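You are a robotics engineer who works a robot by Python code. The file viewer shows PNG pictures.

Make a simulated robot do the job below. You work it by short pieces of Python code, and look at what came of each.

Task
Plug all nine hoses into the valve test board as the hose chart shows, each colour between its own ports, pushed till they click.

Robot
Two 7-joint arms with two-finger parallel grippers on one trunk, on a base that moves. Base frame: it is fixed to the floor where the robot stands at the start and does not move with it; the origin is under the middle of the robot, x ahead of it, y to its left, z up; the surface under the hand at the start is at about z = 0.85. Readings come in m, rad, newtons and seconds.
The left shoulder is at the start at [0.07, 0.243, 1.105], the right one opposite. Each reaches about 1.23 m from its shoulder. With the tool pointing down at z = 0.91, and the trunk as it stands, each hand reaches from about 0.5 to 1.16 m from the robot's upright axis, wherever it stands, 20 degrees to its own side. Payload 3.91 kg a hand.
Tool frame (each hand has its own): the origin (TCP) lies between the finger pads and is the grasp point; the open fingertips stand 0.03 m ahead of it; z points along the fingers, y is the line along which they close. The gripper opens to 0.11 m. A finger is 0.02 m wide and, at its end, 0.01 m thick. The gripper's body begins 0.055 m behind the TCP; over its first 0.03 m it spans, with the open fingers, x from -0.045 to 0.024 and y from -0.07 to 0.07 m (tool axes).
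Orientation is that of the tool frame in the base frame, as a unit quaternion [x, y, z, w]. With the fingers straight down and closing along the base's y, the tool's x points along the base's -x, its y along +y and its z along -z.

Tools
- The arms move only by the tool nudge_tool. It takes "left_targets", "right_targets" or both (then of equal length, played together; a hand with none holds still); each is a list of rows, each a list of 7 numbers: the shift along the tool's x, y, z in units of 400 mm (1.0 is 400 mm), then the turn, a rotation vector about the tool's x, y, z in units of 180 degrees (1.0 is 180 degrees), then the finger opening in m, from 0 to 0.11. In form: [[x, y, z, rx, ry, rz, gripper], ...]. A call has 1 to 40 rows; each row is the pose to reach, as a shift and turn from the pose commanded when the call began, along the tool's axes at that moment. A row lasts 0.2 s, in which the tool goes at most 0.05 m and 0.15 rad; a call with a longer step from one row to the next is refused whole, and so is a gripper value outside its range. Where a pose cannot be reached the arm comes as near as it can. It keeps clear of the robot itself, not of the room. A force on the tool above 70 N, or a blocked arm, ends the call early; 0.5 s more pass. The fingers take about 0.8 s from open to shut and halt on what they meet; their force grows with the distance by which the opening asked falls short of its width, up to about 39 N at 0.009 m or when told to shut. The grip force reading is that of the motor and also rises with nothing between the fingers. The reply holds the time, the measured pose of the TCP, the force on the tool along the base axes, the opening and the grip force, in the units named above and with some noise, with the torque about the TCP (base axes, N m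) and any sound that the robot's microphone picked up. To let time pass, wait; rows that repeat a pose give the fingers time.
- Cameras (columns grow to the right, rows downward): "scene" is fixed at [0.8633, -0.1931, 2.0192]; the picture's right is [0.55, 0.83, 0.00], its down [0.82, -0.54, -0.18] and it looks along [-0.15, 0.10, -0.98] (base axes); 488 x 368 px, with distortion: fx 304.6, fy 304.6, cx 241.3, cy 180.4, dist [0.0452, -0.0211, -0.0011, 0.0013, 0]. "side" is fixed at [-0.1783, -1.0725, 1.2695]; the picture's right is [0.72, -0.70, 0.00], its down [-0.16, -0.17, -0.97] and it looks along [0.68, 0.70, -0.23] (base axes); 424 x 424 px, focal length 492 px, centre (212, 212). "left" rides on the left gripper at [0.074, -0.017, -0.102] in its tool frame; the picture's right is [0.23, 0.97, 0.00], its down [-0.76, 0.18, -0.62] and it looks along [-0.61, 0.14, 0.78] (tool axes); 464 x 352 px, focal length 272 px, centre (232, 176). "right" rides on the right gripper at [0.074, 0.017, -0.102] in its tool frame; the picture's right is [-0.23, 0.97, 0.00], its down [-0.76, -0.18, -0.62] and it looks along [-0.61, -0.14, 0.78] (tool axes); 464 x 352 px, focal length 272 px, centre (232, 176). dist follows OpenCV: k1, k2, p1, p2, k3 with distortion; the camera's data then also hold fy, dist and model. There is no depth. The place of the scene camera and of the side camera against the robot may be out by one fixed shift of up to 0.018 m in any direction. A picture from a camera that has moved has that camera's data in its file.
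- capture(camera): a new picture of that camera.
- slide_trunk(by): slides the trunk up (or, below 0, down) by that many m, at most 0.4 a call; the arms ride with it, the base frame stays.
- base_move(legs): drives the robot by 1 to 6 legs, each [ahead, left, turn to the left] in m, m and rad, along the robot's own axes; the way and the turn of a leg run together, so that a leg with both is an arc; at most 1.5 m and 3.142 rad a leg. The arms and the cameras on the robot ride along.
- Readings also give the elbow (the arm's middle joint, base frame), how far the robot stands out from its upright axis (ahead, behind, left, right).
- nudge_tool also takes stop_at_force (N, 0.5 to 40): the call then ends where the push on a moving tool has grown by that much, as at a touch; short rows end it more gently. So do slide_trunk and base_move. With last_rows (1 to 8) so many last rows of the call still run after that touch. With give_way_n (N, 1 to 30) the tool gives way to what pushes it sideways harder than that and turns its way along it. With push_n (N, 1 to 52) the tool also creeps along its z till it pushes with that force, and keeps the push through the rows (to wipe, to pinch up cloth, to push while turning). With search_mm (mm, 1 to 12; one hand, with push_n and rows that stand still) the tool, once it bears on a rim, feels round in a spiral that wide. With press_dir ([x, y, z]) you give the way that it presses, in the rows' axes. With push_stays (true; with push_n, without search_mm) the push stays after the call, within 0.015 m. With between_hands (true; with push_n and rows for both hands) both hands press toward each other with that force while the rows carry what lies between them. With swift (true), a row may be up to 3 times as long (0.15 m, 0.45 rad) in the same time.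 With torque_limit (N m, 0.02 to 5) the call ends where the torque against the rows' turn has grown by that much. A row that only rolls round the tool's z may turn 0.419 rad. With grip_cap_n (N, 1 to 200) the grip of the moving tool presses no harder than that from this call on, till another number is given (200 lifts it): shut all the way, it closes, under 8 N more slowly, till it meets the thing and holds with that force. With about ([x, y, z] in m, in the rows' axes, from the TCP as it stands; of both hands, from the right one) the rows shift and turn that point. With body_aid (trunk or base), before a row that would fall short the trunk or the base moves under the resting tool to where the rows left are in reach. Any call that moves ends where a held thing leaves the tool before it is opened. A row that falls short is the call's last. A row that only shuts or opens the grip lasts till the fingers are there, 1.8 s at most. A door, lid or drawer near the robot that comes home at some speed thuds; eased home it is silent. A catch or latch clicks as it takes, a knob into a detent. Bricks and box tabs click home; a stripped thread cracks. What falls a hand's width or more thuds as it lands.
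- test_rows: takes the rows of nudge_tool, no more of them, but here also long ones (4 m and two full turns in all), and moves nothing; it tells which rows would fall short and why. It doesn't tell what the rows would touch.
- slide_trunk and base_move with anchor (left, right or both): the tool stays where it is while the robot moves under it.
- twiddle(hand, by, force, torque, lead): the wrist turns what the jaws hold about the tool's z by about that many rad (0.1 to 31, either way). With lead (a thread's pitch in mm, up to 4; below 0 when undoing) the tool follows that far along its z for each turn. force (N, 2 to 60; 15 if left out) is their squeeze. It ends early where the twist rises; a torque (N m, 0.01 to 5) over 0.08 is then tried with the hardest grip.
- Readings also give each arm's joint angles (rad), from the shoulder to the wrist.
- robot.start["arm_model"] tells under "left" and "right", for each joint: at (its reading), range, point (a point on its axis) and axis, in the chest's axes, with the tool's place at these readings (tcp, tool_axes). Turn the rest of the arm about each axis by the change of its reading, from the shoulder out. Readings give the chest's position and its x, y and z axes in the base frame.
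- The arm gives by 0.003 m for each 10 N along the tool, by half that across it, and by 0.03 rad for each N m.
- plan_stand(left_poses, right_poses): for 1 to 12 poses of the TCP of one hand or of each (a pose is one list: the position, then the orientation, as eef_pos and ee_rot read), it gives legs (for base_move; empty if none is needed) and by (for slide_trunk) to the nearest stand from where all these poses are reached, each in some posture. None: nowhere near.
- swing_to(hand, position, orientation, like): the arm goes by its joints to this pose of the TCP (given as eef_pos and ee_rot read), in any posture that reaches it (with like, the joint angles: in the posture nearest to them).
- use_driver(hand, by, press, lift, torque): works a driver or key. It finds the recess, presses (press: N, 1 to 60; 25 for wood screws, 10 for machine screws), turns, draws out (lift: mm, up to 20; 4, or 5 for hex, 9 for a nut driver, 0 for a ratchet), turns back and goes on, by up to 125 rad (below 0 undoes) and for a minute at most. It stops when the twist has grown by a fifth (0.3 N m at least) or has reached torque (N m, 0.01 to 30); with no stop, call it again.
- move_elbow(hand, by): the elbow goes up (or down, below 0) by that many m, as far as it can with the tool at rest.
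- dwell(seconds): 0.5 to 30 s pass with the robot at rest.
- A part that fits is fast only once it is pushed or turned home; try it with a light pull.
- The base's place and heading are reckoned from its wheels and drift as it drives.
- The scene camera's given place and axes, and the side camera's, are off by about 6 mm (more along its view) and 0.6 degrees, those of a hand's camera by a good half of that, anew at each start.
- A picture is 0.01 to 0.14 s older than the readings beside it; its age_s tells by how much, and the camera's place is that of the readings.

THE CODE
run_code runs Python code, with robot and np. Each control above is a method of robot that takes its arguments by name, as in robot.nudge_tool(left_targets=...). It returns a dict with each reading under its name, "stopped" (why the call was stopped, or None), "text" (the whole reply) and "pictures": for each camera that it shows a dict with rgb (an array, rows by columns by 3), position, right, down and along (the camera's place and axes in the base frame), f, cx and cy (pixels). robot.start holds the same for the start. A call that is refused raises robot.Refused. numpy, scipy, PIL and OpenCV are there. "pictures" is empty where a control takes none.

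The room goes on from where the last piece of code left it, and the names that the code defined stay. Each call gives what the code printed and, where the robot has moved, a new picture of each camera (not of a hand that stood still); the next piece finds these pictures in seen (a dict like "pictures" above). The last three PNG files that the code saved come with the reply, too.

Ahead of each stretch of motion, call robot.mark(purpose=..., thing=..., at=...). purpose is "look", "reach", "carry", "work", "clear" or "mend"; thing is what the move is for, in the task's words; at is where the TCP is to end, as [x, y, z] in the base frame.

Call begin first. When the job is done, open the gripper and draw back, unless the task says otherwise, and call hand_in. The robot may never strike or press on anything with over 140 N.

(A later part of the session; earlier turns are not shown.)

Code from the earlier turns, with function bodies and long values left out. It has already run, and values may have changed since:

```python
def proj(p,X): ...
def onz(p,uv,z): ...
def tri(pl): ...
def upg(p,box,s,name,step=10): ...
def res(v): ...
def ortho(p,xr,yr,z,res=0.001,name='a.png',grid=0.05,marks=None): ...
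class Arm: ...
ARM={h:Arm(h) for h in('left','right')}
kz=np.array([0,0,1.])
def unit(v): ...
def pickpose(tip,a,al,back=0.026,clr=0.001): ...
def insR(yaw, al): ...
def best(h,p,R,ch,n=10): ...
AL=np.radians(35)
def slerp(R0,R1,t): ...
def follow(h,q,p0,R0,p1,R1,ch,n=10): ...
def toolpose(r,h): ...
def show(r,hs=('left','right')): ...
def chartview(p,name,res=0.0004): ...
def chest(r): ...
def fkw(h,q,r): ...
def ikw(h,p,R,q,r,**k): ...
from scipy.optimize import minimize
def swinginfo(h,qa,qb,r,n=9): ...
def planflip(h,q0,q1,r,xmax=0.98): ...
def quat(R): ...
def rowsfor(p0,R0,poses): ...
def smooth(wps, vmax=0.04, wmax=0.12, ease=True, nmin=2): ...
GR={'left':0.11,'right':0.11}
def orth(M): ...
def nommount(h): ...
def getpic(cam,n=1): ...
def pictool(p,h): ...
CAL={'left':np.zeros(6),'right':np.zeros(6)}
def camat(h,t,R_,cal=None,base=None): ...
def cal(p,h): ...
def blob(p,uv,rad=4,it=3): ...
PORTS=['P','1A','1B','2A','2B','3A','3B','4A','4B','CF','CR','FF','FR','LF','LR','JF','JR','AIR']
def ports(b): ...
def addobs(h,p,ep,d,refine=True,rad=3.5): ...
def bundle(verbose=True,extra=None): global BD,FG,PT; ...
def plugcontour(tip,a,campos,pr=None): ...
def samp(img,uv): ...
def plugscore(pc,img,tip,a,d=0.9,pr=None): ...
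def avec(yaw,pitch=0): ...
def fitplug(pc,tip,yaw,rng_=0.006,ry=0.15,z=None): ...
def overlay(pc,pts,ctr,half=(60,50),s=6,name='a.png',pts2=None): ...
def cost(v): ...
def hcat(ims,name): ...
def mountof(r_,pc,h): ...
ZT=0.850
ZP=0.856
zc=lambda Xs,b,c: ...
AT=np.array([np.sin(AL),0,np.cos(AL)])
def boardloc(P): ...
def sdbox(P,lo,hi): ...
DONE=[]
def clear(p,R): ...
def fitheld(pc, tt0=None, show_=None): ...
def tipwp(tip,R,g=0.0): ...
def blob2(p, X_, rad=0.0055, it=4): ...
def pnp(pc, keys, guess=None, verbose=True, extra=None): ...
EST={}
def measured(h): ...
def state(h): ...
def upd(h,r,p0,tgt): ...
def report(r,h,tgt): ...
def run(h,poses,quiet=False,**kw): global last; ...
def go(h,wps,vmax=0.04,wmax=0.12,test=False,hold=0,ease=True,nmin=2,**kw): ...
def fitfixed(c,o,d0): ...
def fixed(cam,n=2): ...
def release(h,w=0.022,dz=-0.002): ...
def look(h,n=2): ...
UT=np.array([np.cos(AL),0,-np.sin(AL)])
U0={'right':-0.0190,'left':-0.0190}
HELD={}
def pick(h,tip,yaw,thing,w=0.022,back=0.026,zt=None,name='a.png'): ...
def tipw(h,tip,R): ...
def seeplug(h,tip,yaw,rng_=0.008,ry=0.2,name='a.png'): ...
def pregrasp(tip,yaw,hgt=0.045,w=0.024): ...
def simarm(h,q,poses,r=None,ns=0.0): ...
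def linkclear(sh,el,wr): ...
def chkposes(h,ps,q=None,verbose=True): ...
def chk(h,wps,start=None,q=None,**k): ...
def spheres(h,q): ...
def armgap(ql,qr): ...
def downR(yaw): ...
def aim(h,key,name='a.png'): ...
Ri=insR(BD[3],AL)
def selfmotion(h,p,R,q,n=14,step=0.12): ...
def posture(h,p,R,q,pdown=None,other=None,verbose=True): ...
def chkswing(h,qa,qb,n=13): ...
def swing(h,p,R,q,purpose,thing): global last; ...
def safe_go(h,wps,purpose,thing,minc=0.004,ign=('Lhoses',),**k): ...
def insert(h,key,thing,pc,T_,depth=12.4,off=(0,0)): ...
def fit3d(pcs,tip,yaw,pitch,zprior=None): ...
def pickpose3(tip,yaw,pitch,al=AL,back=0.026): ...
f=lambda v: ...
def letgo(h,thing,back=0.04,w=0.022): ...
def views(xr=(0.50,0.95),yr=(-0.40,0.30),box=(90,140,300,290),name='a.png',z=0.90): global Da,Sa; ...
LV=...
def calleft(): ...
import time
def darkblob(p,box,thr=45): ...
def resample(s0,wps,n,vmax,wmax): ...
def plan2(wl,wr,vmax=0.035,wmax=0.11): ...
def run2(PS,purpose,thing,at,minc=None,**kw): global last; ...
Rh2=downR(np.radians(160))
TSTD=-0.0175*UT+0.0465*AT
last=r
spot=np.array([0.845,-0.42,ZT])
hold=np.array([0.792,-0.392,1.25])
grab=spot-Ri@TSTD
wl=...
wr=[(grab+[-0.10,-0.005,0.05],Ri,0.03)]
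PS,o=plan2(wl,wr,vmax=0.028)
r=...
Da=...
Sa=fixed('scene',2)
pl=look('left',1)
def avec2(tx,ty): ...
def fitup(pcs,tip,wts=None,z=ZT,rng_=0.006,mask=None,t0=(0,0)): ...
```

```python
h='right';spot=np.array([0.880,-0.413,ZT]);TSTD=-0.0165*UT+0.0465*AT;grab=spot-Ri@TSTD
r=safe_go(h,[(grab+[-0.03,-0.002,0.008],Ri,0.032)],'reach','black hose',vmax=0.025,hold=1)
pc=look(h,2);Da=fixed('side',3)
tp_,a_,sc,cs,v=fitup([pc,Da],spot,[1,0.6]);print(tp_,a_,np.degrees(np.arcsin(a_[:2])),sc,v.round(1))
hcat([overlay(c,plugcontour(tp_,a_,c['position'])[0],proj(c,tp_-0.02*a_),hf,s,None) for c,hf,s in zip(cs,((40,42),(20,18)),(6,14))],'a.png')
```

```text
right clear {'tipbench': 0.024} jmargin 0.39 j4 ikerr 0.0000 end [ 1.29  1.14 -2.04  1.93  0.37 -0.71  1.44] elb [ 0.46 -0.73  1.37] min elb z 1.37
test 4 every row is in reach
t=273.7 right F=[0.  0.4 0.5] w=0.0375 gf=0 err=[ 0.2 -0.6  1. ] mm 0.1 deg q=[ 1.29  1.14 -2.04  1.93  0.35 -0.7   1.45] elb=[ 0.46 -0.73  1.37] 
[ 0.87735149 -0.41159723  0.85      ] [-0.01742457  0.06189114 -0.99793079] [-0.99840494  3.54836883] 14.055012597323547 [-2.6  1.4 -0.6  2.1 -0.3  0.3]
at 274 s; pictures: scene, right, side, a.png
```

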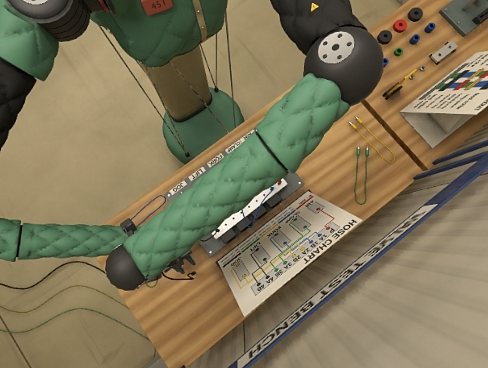

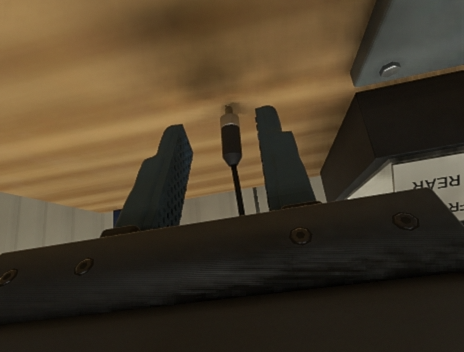

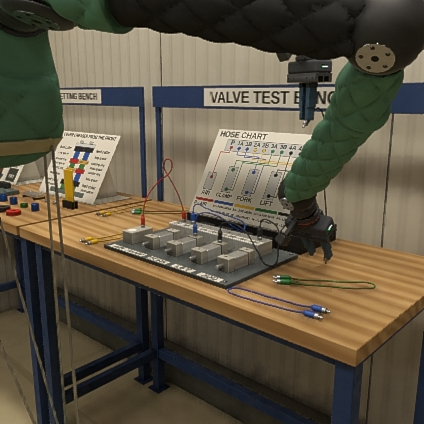

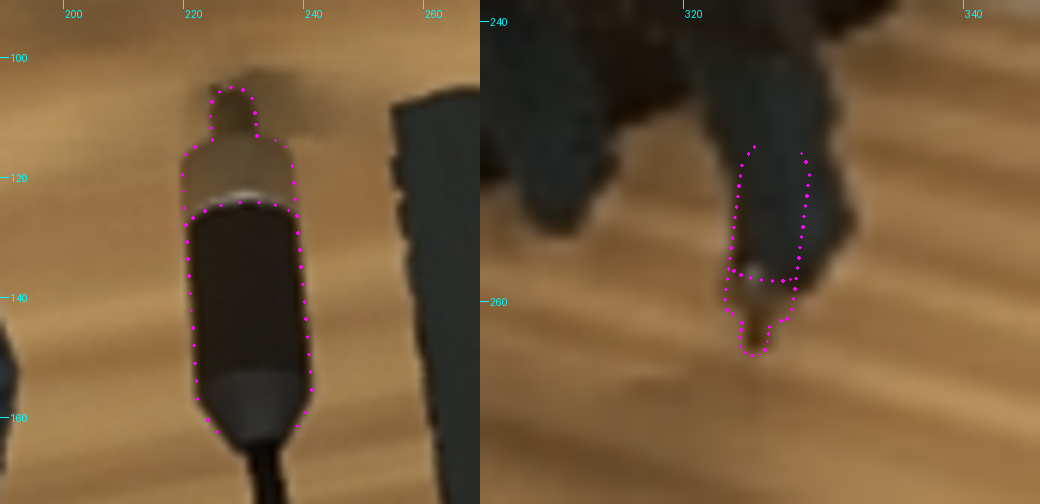

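```python
for tx in(-0.05,0.05,0.12):
    tp_,a_,sc,cs,v=fitup([pc,pl],spot,[1,0.6],t0=(tx,0.05),rng_=0.004);print(tp_.round(4),np.degrees(np.arcsin(a_[:2])).round(1),round(sc,2),v.round(1))
    tp1,a1,sc1,_,_=fitup([pc],spot,t0=(tx,0.05),rng_=0.004);print('   hand only',tp1.round(4),np.degrees(np.arcsin(a1[:2])).round(1),round(sc1,2))
hcat([overlay(c,plugcontour(tp_,a_,c['position'])[0],proj(c,tp_-0.02*a_),hf,s,None) for c,hf,s in zip(cs,((40,42),(14,14)),(6,18))],'a.png')
```

```text
[ 0.8777 -0.4116  0.85  ] [-0.2  3.7] 14.97 [-2.3  1.4  1.6  0.5 -1.9  1.1]
   hand only [ 0.8774 -0.4116  0.85  ] [-1.   3.5] 9.7
[ 0.8777 -0.4116  0.85  ] [-0.2  3.7] 14.97 [-2.3  1.4 -1.8  0.5 -1.9  1.1]
   hand only [ 0.8773 -0.4116  0.85  ] [-1.1  3.5] 9.7
[ 0.8777 -0.4116  0.85  ] [-0.2  3.7] 14.97 [-2.3  1.4 -4.1  0.5 -1.9  1.1]
   hand only [ 0.8774 -0.4116  0.85  ] [-1.   3.5] 9.7
at 274 s; pictures: a.png
```

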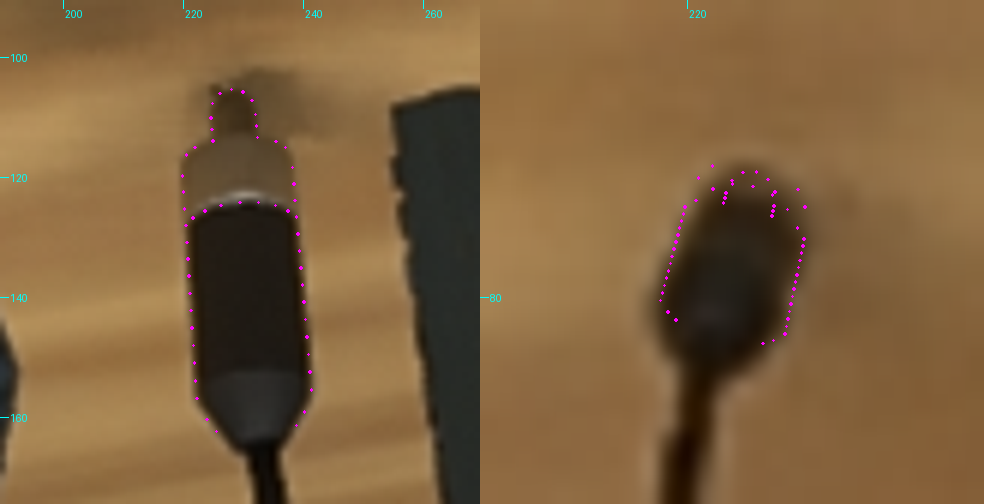

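```python
def grabup(h,tip,a,R,thing,name='a.png'):
    g=tip-0.026*a;tipv=g-0.026*kz;tipv[2]=ZT;p=tipv-R@TSTD
    robot.mark(purpose='reach',thing=thing,at=p.round(3).tolist())
    t,Rr=state(h);ps=smooth([(t,Rr,GR[h]),(p,R,0.026)],vmax=0.012)
    r=run(h,ps+[(p,R,0.026)])
    pc=look(h,2);t2,a2,sc,cs,v=fitup([pc],tip,rng_=0.003,t0=(a[0],a[1]));u=R.T@(t2-0.013*a2-p)@UT
    print('  before closing',t2.round(4),np.degrees(np.arcsin(a2[:2])).round(1),round(sc,1),'u %.1f'%(u*1e3))
    r=run(h,[(p,R,0.0)]*5)
    pc=look(h);T_,aa,sc=fitheld(pc,TSTD,name);HELD[h]=T_;print('  held',(T_*1e3).round(1),'s=%.1f'%(T_@AT*1e3),aa.round(3),round(sc,1))
    return pc
pcg=grabup(h,tp_,a_,Ri,'black hose')
```

```text
t=275.4 right F=[ 0.1  0.9 -0.2] w=0.0254 gf=0 err=[ 2.2 -1.1 -0.2] mm 0.4 deg q=[ 1.28  1.1  -2.02  1.87  0.38 -0.68  1.44] elb=[ 0.48 -0.71  1.36] 
  before closing [ 0.8768 -0.4117  0.85  ] [-0.2  3.5] 8.6 u -15.5
t=276.5 right F=[-0.7 -0.7  1.1] w=0.0116 gf=39 err=[-0.4 -0.4  1.6] mm 0.2 deg q=[ 1.28  1.1  -2.03  1.87  0.38 -0.69  1.43] elb=[ 0.48 -0.71  1.36] 
  held [13.4  0.  47.9] s=46.9 [0.574 0.001 0.819] 6.7
at 277 s; pictures: scene, right, side, a.png
```

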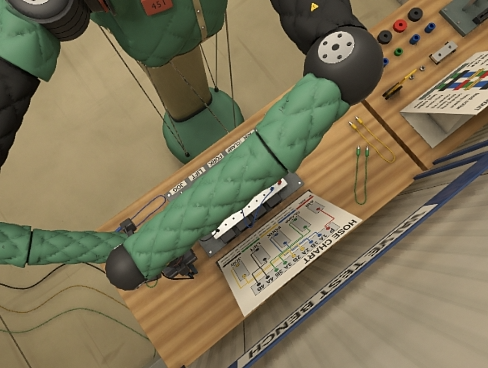

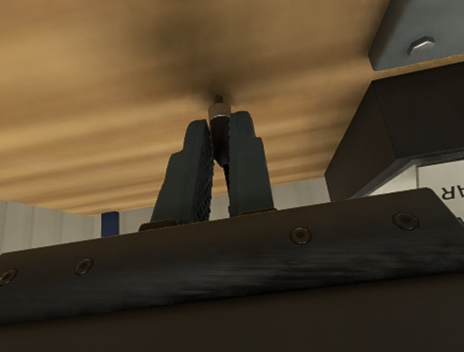

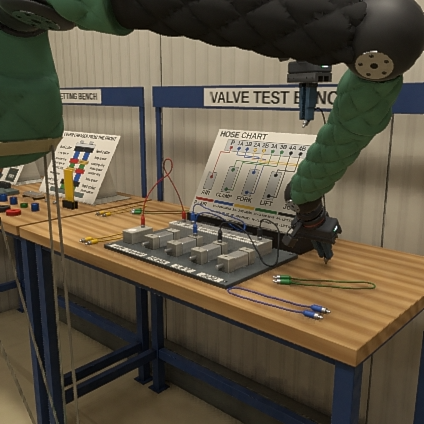

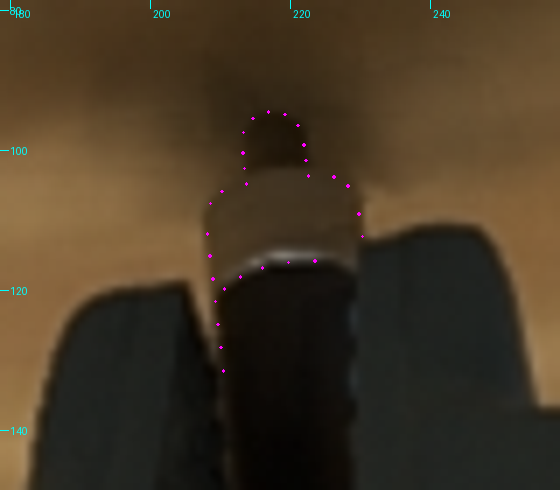

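```python
HELD['right']=fitheld(pcg,-0.016*UT+0.047*AT)[0]
port=PT['4A'];tR=state('right')[0]+Ri@HELD['right'];tL=state('left')[0];offL=np.array([-0.065,0.03,0.38])
tips=[tR+[-0.015,0.005,0.08],np.array([0.825,-0.33,0.995]),port+[0,-0.01,0.08],port+[0,0,0.014]]
wr=[tipw('right',x,Ri) for x in tips];wl=[(x+offL,Rh2,0) for x in tips]
PS,o=plan2(wl,wr,vmax=0.028)
if min(v for a,v in o.items() if a!='Lhoses')>0.008:
    r=run2(PS,'carry','black hose',wr[-1][0])
    pc,T_=aim('right','4A');views(name='b.png')
```

```text
left clear {} jmargin 0.20 j2 ikerr 0.0001 end [ 1.98  0.17 -1.9   1.93  1.87 -1.2   1.29] elb [0.73 0.29 1.66] min elb z 1.60
right clear {'tipbench': 0.016} jmargin 0.27 j4 ikerr 0.0002 end [ 1.29  0.91 -2.    2.16  0.35 -1.1   1.64] elb [ 0.56 -0.66  1.34] min elb z 1.34
rows 16 gap 0.092
t=280.8 left F=[-0.3  0.5 -0.6] w=0.0116 gf=39 err=[-1.6 -1.2 -0. ] mm 0.3 deg q=[ 1.98  0.16 -1.9   1.93  1.87 -1.2   1.3 ] elb=[0.72 0.29 1.66] 
t=280.8 right F=[-1.2 -0.7 -0.4] w=0.0116 gf=39 err=[-0.8 -0.1 -0.5] mm 0.2 deg q=[ 1.3   0.92 -2.01  2.16  0.34 -1.1   1.65] elb=[ 0.56 -0.65  1.35] 
seen ['2B', '3A', '3B', '4A'] res 0.12 shift [-0.   1.4  0.5] held d [0.2 0.2 0.3] [ 0.574 -0.003  0.819] 7.8 tip-port [-0.1  1.2 14. ]
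at 281 s; pictures: scene, right, left, side, a.png, b.png
```

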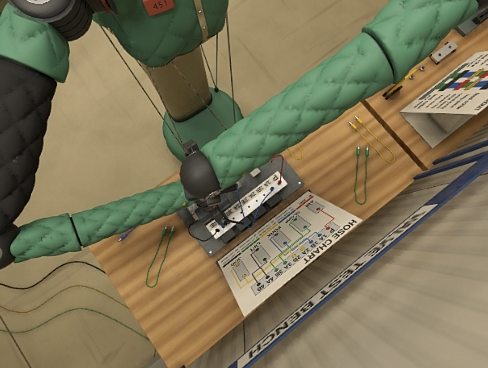

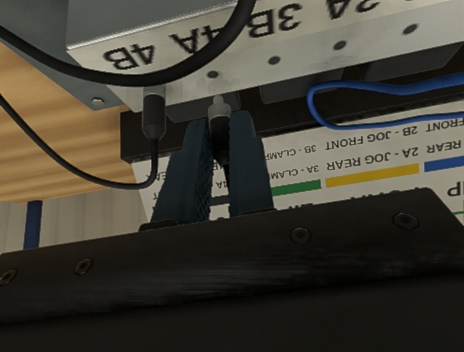

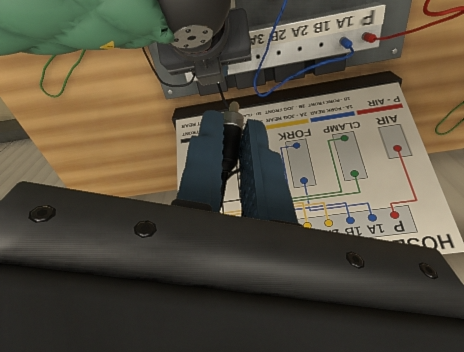

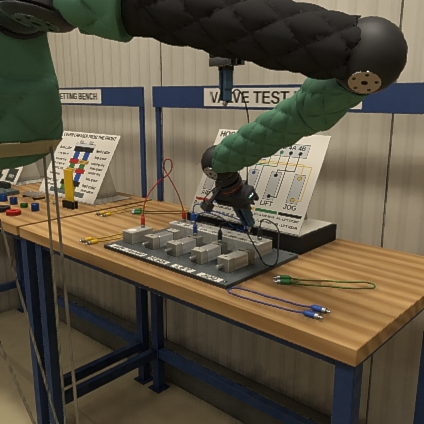

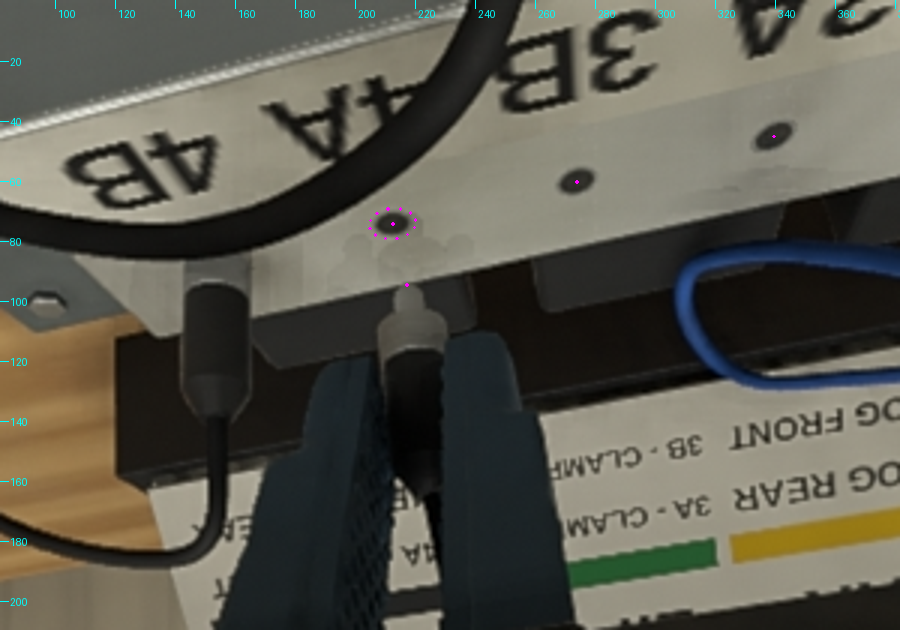

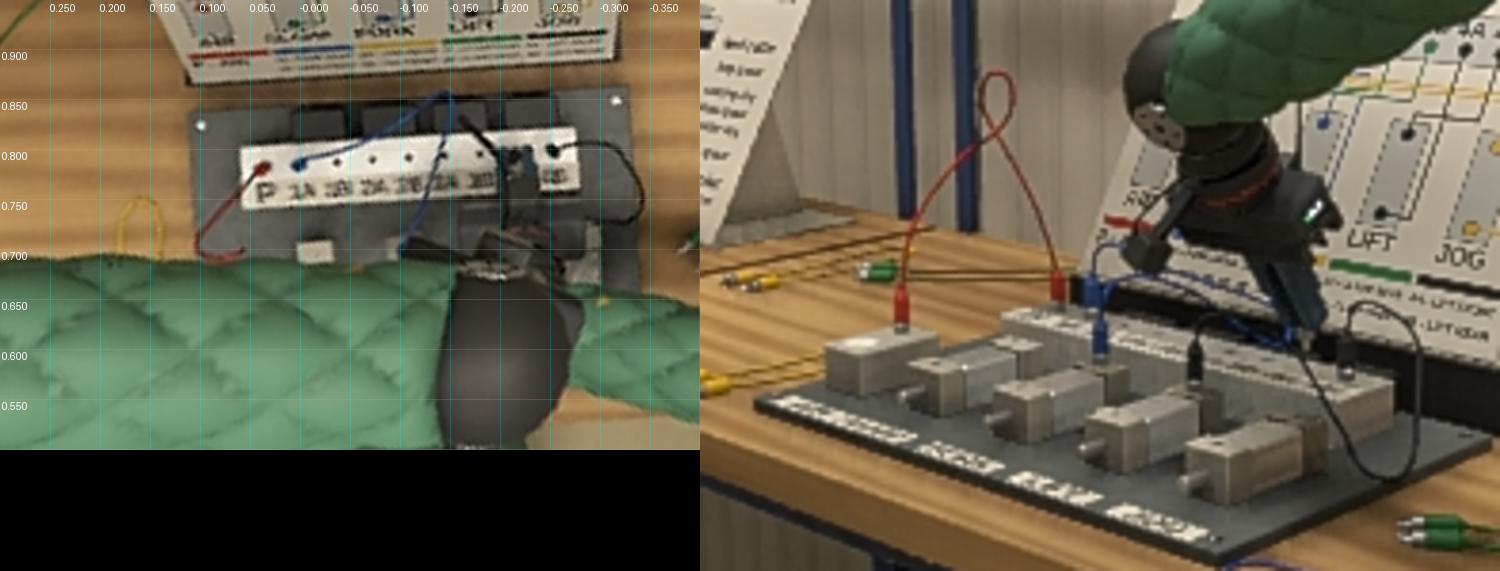

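```python
ok=insert('right','4A','black hose',pc,T_)
print(ok, DONE)
```

```text
t=284.1 right F=[-0.7 -0.6  8.4] w=0.0116 gf=39 err=[ 0.1 -1.3  3.5] mm 0.4 deg q=[ 1.27  0.91 -2.02  2.13  0.3  -1.08  1.67] elb=[ 0.56 -0.65  1.33] ['heard: snap']
t=284.9 right F=[-0.6  1.6 -5.9] w=0.0116 gf=39 err=[ 0.5 -1.4 -2. ] mm 0.4 deg q=[ 1.27  0.91 -2.02  2.13  0.31 -1.07  1.66] elb=[ 0.56 -0.65  1.33] 
holds
True ['4B', 'LR', '1A', 'FR', 'P', 'AIR', '4A']
at 285 s; pictures: scene, right, side
```

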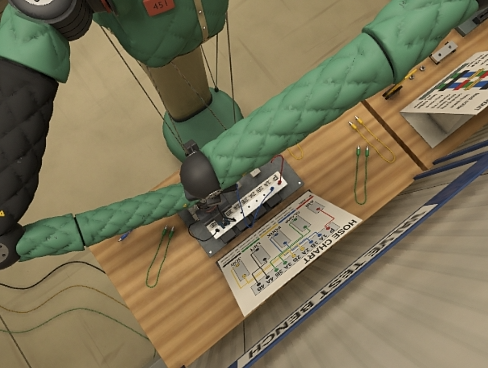

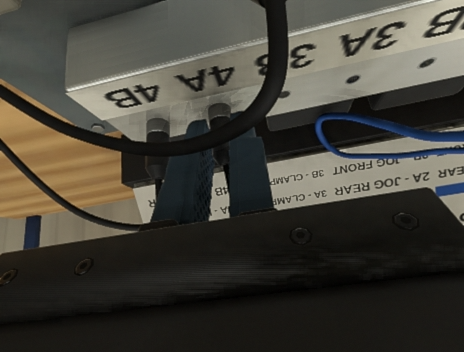

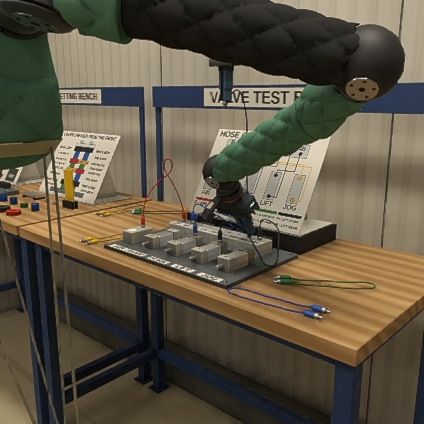

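```python
import inspect
letgo('right','black hose')
print(state('right')); print(state('left'))
```

```text
t=286.6 right F=[ 0.4 -0.2  0.1] w=0.0217 gf=0 err=[ 1.1 -1.8  0.8] mm 0.3 deg q=[ 1.3   0.94 -2.02  2.22  0.32 -1.13  1.66] elb=[ 0.54 -0.67  1.35] 
(array([ 0.75951471, -0.21851757,  0.96998436]), array([[-0.81745774, -0.05792113,  0.57306892],
       [-0.04669368,  0.99832035,  0.03429557],
       [-0.57409281,  0.00127648, -0.81878924]]))
(array([ 0.73269462, -0.18665716,  1.29313801]), array([[-9.38889471e-01,  3.44218681e-01, -2.46112386e-04],
       [ 3.44218101e-01,  9.38888817e-01,  1.29969752e-03],
       [ 6.78452333e-04,  1.13555598e-03, -9.99999125e-01]]))
at 287 s; pictures: scene, right, side
```

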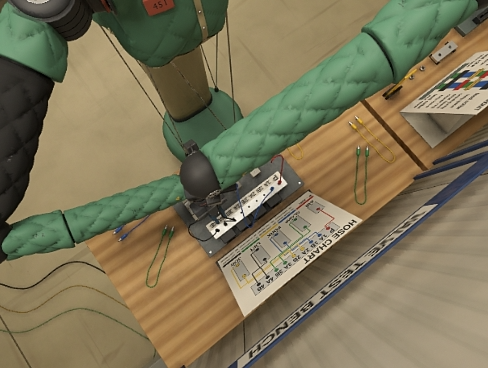

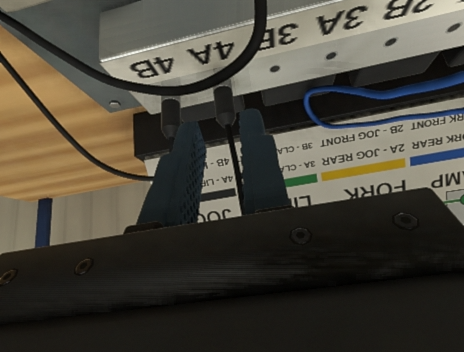

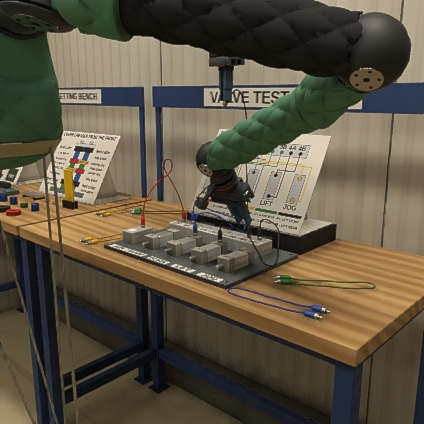

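```python
print({k:v.round(4).tolist() for k,v in PT.items()}); print(TSTD,UT,AT,AL,U0,HELD)
D=fixed('side',2); L=look('left'); Rr_=look('right')
hcat([upg(D,(150,40,320,300),3,None,0), upg(L,(0,0,464,352),2,None,0)],'a.png')
```

```text
{'P': [0.7842, 0.0353, 0.8992], '1A': [0.7863, -0.0006, 0.8992], '1B': [0.7883, -0.0365, 0.8992], '2A': [0.7903, -0.0724, 0.8992], '2B': [0.7923, -0.1082, 0.8992], '3A': [0.7943, -0.1441, 0.8992], '3B': [0.7963, -0.18, 0.8992], '4A': [0.7983, -0.2159, 0.8992], '4B': [0.8003, -0.2517, 0.8992], 'CF': [0.6168, -0.018, 0.8992], 'CR': [0.6967, -0.0135, 0.8992], 'FF': [0.6219, -0.1078, 0.8992], 'FR': [0.7017, -0.1033, 0.8992], 'LF': [0.6269, -0.1976, 0.8992], 'LR': [0.7067, -0.1931, 0.8992], 'JF': [0.6319, -0.2874, 0.8992], 'JR': [0.7118, -0.2829, 0.8992], 'AIR': [0.6521, 0.0689, 0.8992]}
[0.0131553  0.         0.04755458] [ 0.81915204  0.         -0.57357644] [0.57357644 0.         0.81915204] 0.6108652381980153 {'right': -0.019, 'left': -0.019} {'right': array([0.01384938, 0.00024034, 0.04767412]), 'left': array([ 0.00942674, -0.00021706,  0.04658827])}
at 287 s; pictures: a.png
```

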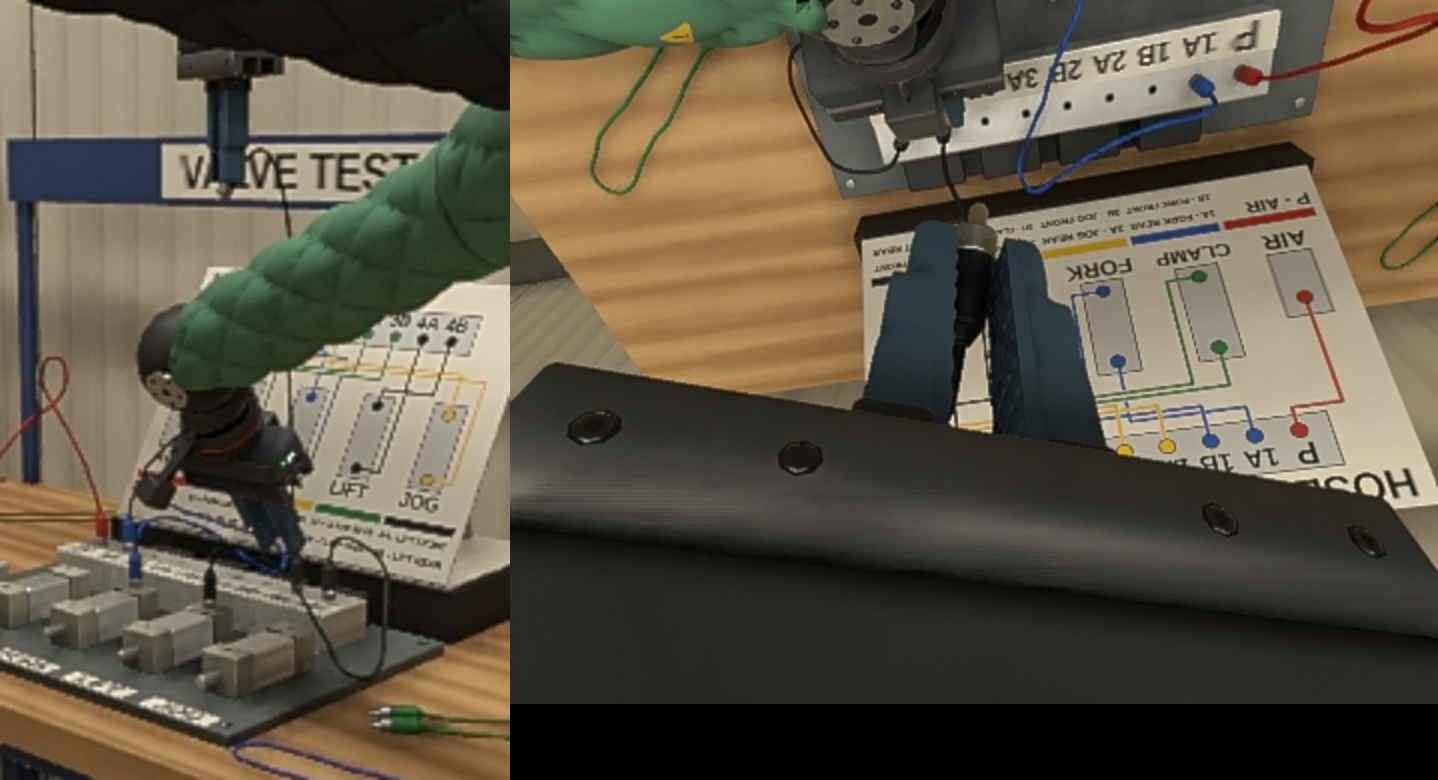

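```python
Sa=fixed('scene',3);Da=fixed('side',3)
hcat([ortho(Sa,(0.48,0.92),(-0.66,-0.30),ZP,0.0006,None),upg(Da,(215,265,385,335),5,None,0)],'a.png')
t,Rr=state('right');print(last['right_joint angles'],last['left_joint angles'])
yb=np.arctan2(-1,0.14)
for tipb in [np.array([0.621,-0.585,ZP]),np.array([0.586,-0.589,ZP])]:
    pg=pregrasp(tipb,yb);pp,Rp=pickpose(tipb,avec(yb),AL,clr=0)
    wr=[(t-0.03*Rr[:,2]+0.01*kz,Rr,0.022),(np.array([0.70,-0.38,1.06]),slerp(Rr,Rp,0.3),0.024)]+pg+[(pp,Rp,0.022)]
    o=chk('right',wr)
    print([s[0].round(2).tolist() for s in chkposes.sim[::4]])
wl=[tipw('left',PT['LF']+[0,0,0.10],Ri),tipw('left',PT['LF']+[0,0,0.014],Ri)]
o=chk('left',wl)
```

```text
[1.304, 0.944, -2.023, 2.215, 0.321, -1.126, 1.66] [1.983, 0.157, -1.904, 1.929, 1.873, -1.199, 1.295]
right clear {'bench': 0.02, 'tipbench': 0.0} jmargin 0.00 j3 ikerr 0.0002 end [ 1.45  0.99 -2.56  2.04  0.58 -1.66 -0.16] elb [ 0.53 -0.69  1.38] min elb z 1.36
[[1.33, 0.96, -2.02, 2.26, 0.35, -1.15, 1.65], [1.58, 1.16, -2.14, 2.35, 0.71, -1.17, 1.08], [1.72, 1.26, -2.26, 2.33, 0.88, -1.31, 0.53], [1.75, 1.25, -2.37, 2.32, 0.85, -1.52, 0.19], [1.72, 1.16, -2.51, 2.29, 0.73, -1.67, -0.06], [1.54, 1.04, -2.56, 2.15, 0.6, -1.73, -0.2]]
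right clear {'bench': 0.02, 'tipbench': 0.0} jmargin 0.00 j3 ikerr 0.0000 end [ 1.42  1.04 -2.56  2.09  0.53 -1.69 -0.14] elb [ 0.51 -0.7   1.38] min elb z 1.36
[[1.33, 0.96, -2.02, 2.26, 0.35, -1.15, 1.65], [1.58, 1.16, -2.14, 2.35, 0.71, -1.17, 1.08], [1.72, 1.27, -2.26, 2.34, 0.88, -1.32, 0.53], [1.74, 1.28, -2.38, 2.35, 0.83, -1.53, 0.19], [1.7, 1.21, -2.53, 2.33, 0.69, -1.7, -0.05], [1.51, 1.09, -2.56, 2.2, 0.55, -1.76, -0.19]]
left clear {} jmargin 0.04 j2 ikerr 0.0000 end [ 1.72 -0.36 -2.41  2.02  0.89 -1.26  2.73] elb [0.72 0.02 1.5 ] min elb z 1.50
at 287 s; pictures: a.png
```

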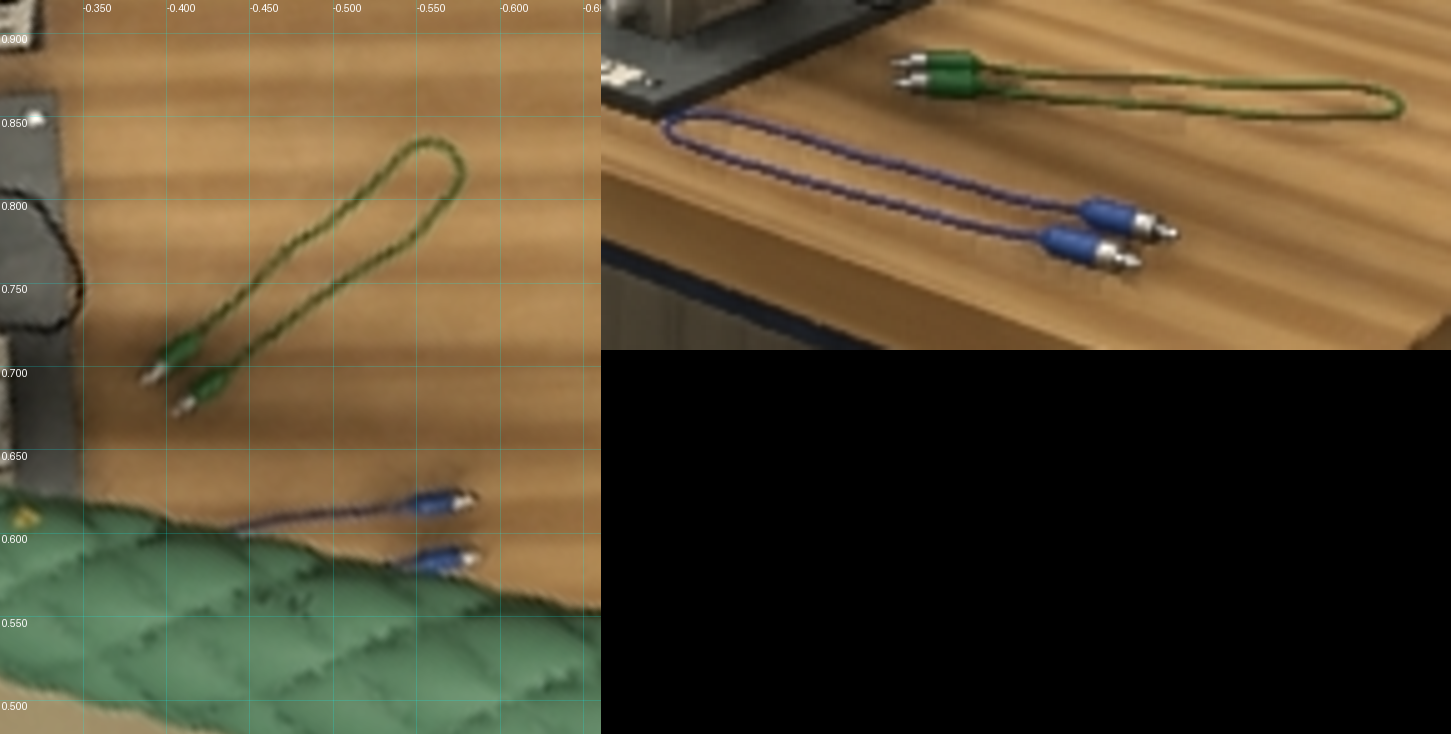

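```python
for yw in (-0.2,-0.35,-0.5,-0.7):
    Rl=insR(yw,AL);wl=[tipw('left',PT['LF']+[0,0,0.10],Rl),tipw('left',PT['LF']+[0,0,0.014],Rl)]
    print(yw);o=chk('left',wl)
print(ARM['right'].lo,ARM['right'].hi,ARM['left'].lo,ARM['left'].hi)
tipb=np.array([0.621,-0.585,ZP]);pp,Rp=pickpose(tipb,avec(yb),AL,clr=0);pg=pregrasp(tipb,yb)
t,Rr=state('right')
wr=[(t-0.03*Rr[:,2]+0.01*kz,Rr,0.022),(np.array([0.70,-0.38,1.06]),slerp(Rr,Rp,0.3),0.024)]+pg+[(pp,Rp,0.022)]
go('right',wr,test=True)
q=posture('right',pp,Rp,np.array([1.45,0.99,-2.56,2.04,0.58,-1.66,-0.16]))
```

```text
-0.2
left clear {} jmargin 0.14 j2 ikerr 0.0000 end [ 1.68 -0.26 -2.4   2.08  0.68 -1.24  2.53] elb [0.74 0.07 1.48] min elb z 1.48
-0.35
left clear {} jmargin 0.17 j3 ikerr 0.0000 end [ 1.65 -0.2  -2.4   2.1   0.58 -1.22  2.4 ] elb [0.75 0.1  1.47] min elb z 1.47
-0.5
left clear {} jmargin 0.18 j3 ikerr 0.0000 end [ 1.62 -0.13 -2.38  2.12  0.48 -1.17  2.25] elb [0.76 0.14 1.45] min elb z 1.45
-0.7
left clear {} jmargin 0.21 j3 ikerr 0.0000 end [ 1.58 -0.03 -2.36  2.13  0.38 -1.08  2.02] elb [0.76 0.19 1.43] min elb z 1.43
[-1.15192 -0.40143 -2.56563  0.03491 -2.86234 -2.00713 -3.00197] [2.96706 2.56563 2.56563 2.51327 2.86234 2.00713 3.00197] [-1.15192 -0.40143 -2.56563  0.03491 -2.86234 -2.00713 -3.00197] [2.96706 2.56563 2.56563 2.51327 2.86234 2.00713 3.00197]
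test 23 every row is in reach
posture [ 1.26  1.08 -2.3   2.03  0.49 -1.73 -0.29] margin 0.26 clear 0.062 elb [ 0.48 -0.71  1.35]
at 287 s; pictures: scene, side
```

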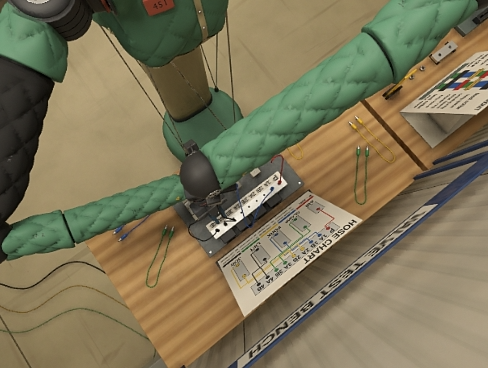

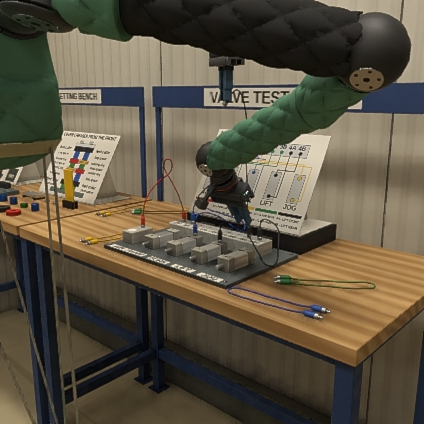

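```python
def plan2d(wl,wr,dl=0,dr=0,vl=0.035,vr=0.035,wmax=0.11):
    # each hand at its own pace, after a delay in rows
    S={h:(*state(h),GR[h]) for h in('left','right')};PS={}
    for h,w,d,v in(('left',wl,dl,vl),('right',wr,dr,vr)): PS[h]=[S[h]]*d+(smooth([S[h]]+list(w),v,wmax) if w else [])
    n=max(len(p) for p in PS.values());o={};sims={}
    for h in PS:
        PS[h]+=[PS[h][-1] if PS[h] else S[h]]*(n-len(PS[h]))
        d=chkposes(h,[S[h]]+PS[h]);sims[h]=chkposes.sim
        for a,b in d.items(): o[a]=min(o.get(a,9),b)
    gs=[armgap(a[0],b[0]) for a,b in zip(sims['left'],sims['right'])];o['gap']=min(gs);print('rows',n,'gap %.3f at %d, end %.3f'%(o['gap'],np.argmin(gs),gs[-1]));return PS,o
Rl=insR(-0.35,AL);tl,Rl0=state('left')
wl=[tipw('left',PT['LF']+[0.005,0,0.10],Rl),tipw('left',PT['LF']+[0,0,0.014],Rl)]
wr=[(t-0.03*Rr[:,2]+0.02*kz,Rr,0.022),(np.array([0.70,-0.38,1.07]),slerp(Rr,Rp,0.3),0.024)]+pg
PS,o=plan2d(wl,wr,dl=9,vl=0.03,vr=0.04,wmax=0.12);print({a:round(float(b),3) for a,b in o.items() if b<0.06})
```

```text
left clear {} jmargin 0.18 j3 ikerr 0.0002 end [ 1.64 -0.19 -2.39  2.1   0.57 -1.23  2.38] elb [0.75 0.11 1.46] min elb z 1.46
right clear {} jmargin 0.00 j3 ikerr 0.0000 end [ 1.53  1.03 -2.56  2.13  0.6  -1.72 -0.19] elb [ 0.52 -0.7   1.41] min elb z 1.36
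rows 23 gap 0.053 at 2, end 0.078
{'tipbench': 0.045, 'Lhoses': 0.056, 'gap': 0.053}
at 287 s; pictures: none, as the robot has not moved
```

```python
r=run2(PS,'carry','black hose',wl[-1][0])
if r is not None and not r['stopped']:
    pc,T_=aim('left','LF')
    views(name='b.png')
```

```text
t=292.1 left F=[0.  0.  0.2] w=0.0116 gf=39 err=[ 0.1 -1.8 -2.2] mm 0.2 deg q=[ 1.52 -0.08 -2.3   2.09  0.52 -1.31  2.23] elb=[0.75 0.17 1.4 ] 
t=292.1 right F=[ 1.1 -0.3  0.4] w=0.0237 gf=0 err=[ 0.6 -0.5 -1.3] mm 0.4 deg q=[ 1.29  1.13 -2.26  2.12  0.5  -1.8  -0.32] elb=[ 0.45 -0.72  1.36] 
seen ['1B', '2A', '2B', '3A', 'FF', 'LF', 'JF', 'JR'] res 0.89 shift [-0.2  1.5  0.3] held d [-0.1  0.  -0.1] [0.574 0.002 0.819] 9.3 tip-port [-0.2  0.8 13.3]
at 292 s; pictures: scene, right, left, side, a.png, b.png
```

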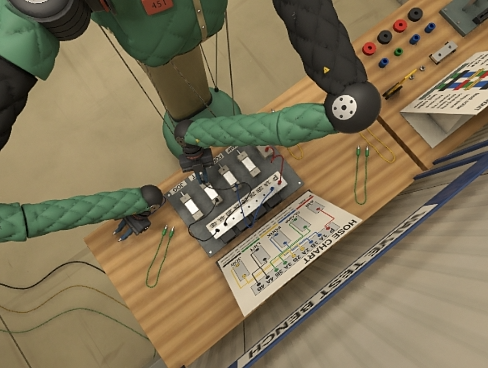

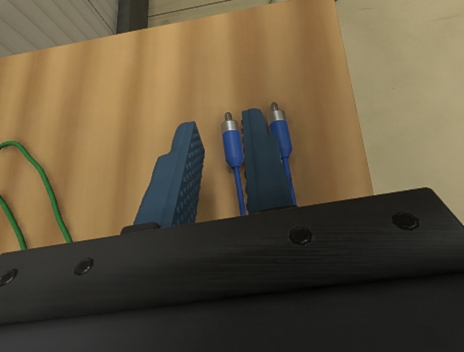

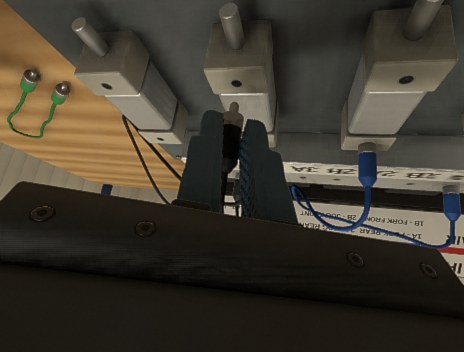

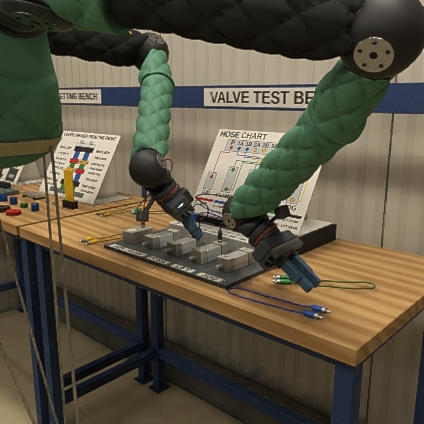

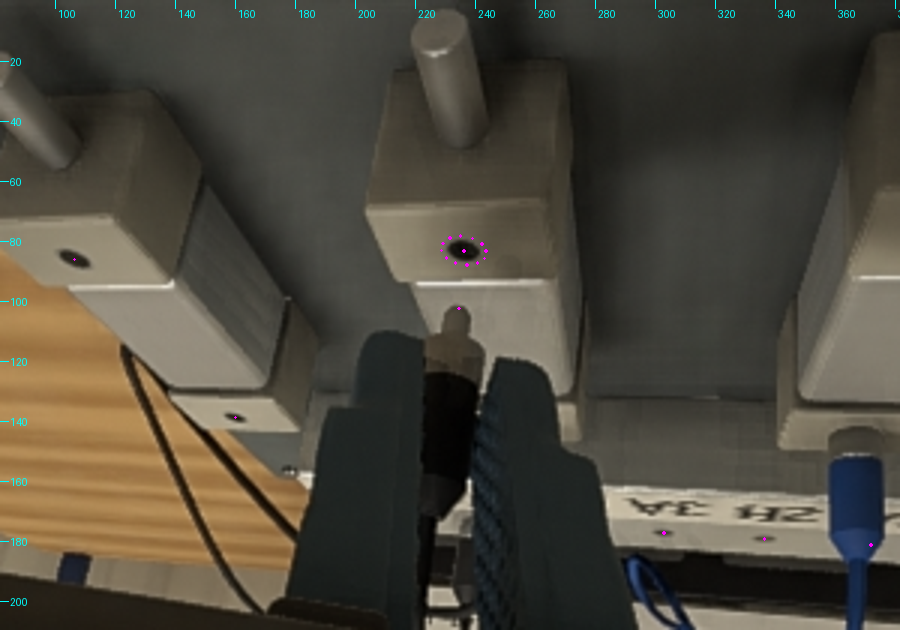

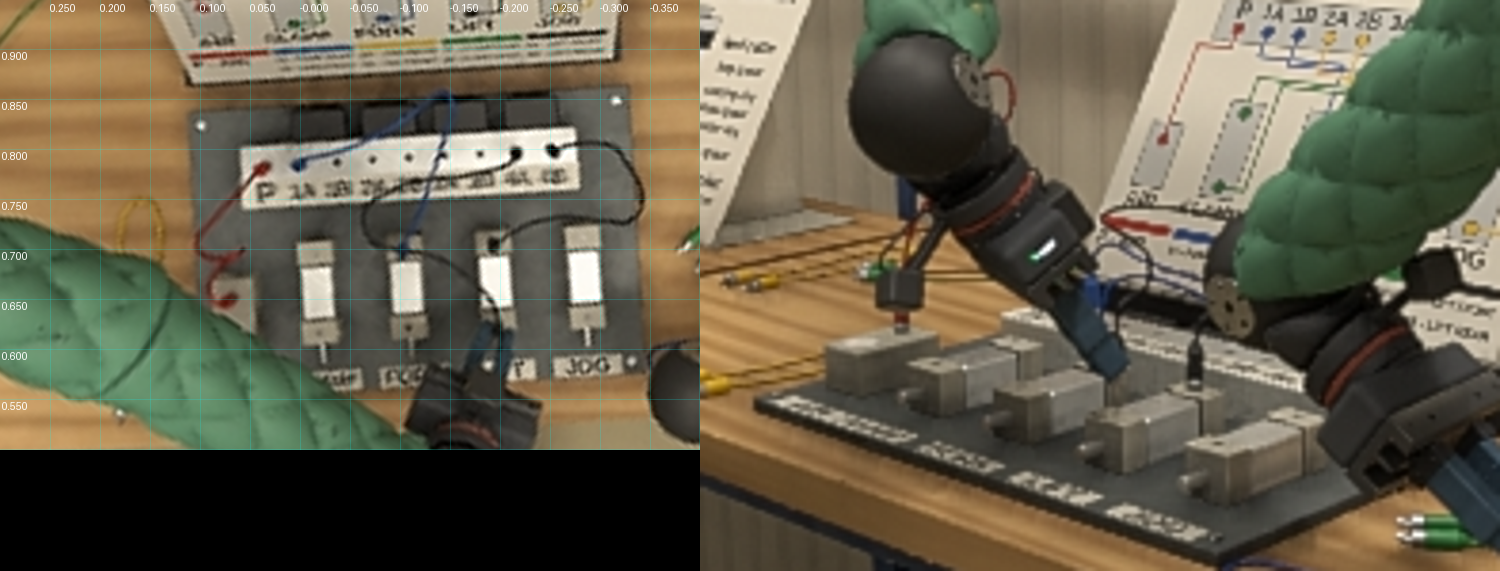

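```python
raw=getpic('left',3);ob={k:v for k,v in pc['ob'].items() if k!='1B'}
print(CAL['left']*1e3);CAL0=CAL['left'].copy()
LV.append((raw,0.0015,ob));calleft()
def aim(h,key,name='a.png',skip=()):
    pc=pnp(look(h),[k for k in PORTS if k not in DONE and k not in skip],verbose=False);t,Rr=pc['tool'];T_,aa,sc=fitheld(pc,HELD[h]);port=PT[key]
    res={k:round(float(np.abs(proj(pc,PT[k])-uv).max()),2) for k,uv in pc['ob'].items()}
    print('res',res,'shift',((t-state(h)[0])*1e3).round(1),'held d',((T_-HELD[h])*1e3).round(1),aa.round(3),round(sc,1),'tip-port',((t+Rr@T_-port)*1e3).round(1))
    if name: overlay(pc,[port+0.0045*avec(a) for a in np.arange(12)*np.pi/6]+[t+Rr@T_]+[PT[k] for k in pc['ob']],(232,105),(150,105),3,name)
    return pc,T_
pc,T_=aim('left','LF',skip=('1B',));print(T_*1e3)
```

```text
[-2.47951887  0.08116596 -1.39033943 -1.17012679  1.12598715 -6.29966801]
calL [-2.6  0.  -1.5 -2.   2.2 -5.7] sd [0.4 0.4 0.4 2.2 2.5 1.8] maxres 4.3 fing [ 0.1  1.5 -0.5 -0.8 -1.  -0.2  1.8 -0.7  0.9  0.1 -0.8 -0.7  0.   1.7] [[ 0.3 -0.5 -0.4 -0.2  0.3 -0.5]
 [ 0.8 -0.1  0.2  0.9 -0.1  0.1]
 [ 0.3  0.2 -0.1  0.  -0.1 -0.2]
 [-0.4  1.3  0.6  2.1 -0.3 -0.5]]
res {'2A': 0.98, '2B': 0.05, '3A': 0.11, 'FF': 0.05, 'LF': 0.03, 'JF': 0.1, 'JR': 0.14} shift [-0.2  1.5  0.3] held d [-0.1  0.1 -0.1] [0.574 0.002 0.819] 9.4 tip-port [-0.1  0.8 13.3]
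[ 9.36280862 -0.15853316 46.49696559]
at 292 s; pictures: a.png
```

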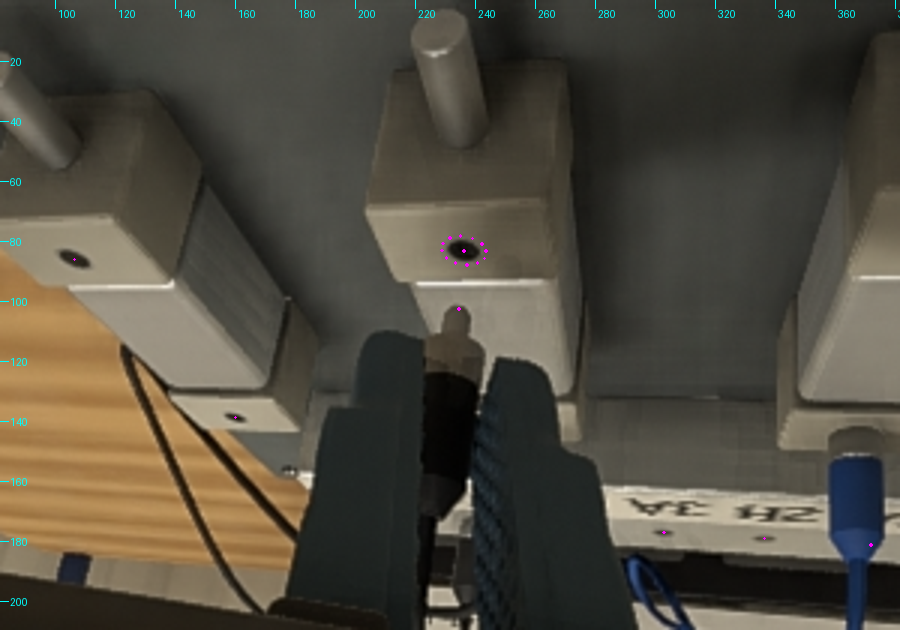

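```python
LV[-1][2].pop('2A');calleft()
pc,T_=aim('left','LF',skip=('2A',),name=None)
ok=insert('left','LF','black hose',pc,T_)
if ok: letgo('left','black hose');views()
```

```text
calL [-2.7 -0.  -1.5 -2.2  2.8 -5.9] sd [0.4 0.4 0.4 2.2 2.5 1.7] maxres 1.7 fing [ 0.2  1.4 -0.5 -0.9 -1.1 -0.2  1.7 -0.7  1.   0.1 -0.7 -0.7  0.   1.7] [[ 0.4 -0.6 -0.3 -0.3  0.2 -0.6]
 [ 0.8 -0.1  0.2  0.8 -0.1  0.1]
 [ 0.3  0.2 -0.1  0.  -0.1 -0.2]
 [-0.4  1.3  0.6  1.9 -0.1 -0.2]]
res {'1B': 0.05, '2B': 0.04, '3A': 0.06, 'FF': 0.03, 'LF': 0.03, 'JF': 0.01} shift [-0.2  1.5  0.3] held d [-0.1  0.1 -0.1] [0.574 0.003 0.819] 9.4 tip-port [-0.1  0.8 13.3]
t=295.5 left F=[-2.9  2.8  9. ] w=0.0116 gf=39 err=[ 0.6 -2.2  4.1] mm 0.1 deg q=[ 1.44 -0.04 -2.28  2.06  0.48 -1.34  2.17] elb=[0.75 0.19 1.36] ['heard: snap']
t=296.4 left F=[-1.7 -0.4 -6.2] w=0.0116 gf=39 err=[ 1.  -2.  -1.4] mm 0.6 deg q=[ 1.44 -0.04 -2.28  2.06  0.48 -1.33  2.17] elb=[0.75 0.19 1.36] 
holds
t=298.1 left F=[ 0.  -0.3  0.2] w=0.0215 gf=0 err=[ 1.6 -2.4 -0.1] mm 0.3 deg q=[ 1.47 -0.04 -2.26  2.14  0.5  -1.39  2.19] elb=[0.76 0.19 1.38]
at 298 s; pictures: scene, left, side, a.png
```

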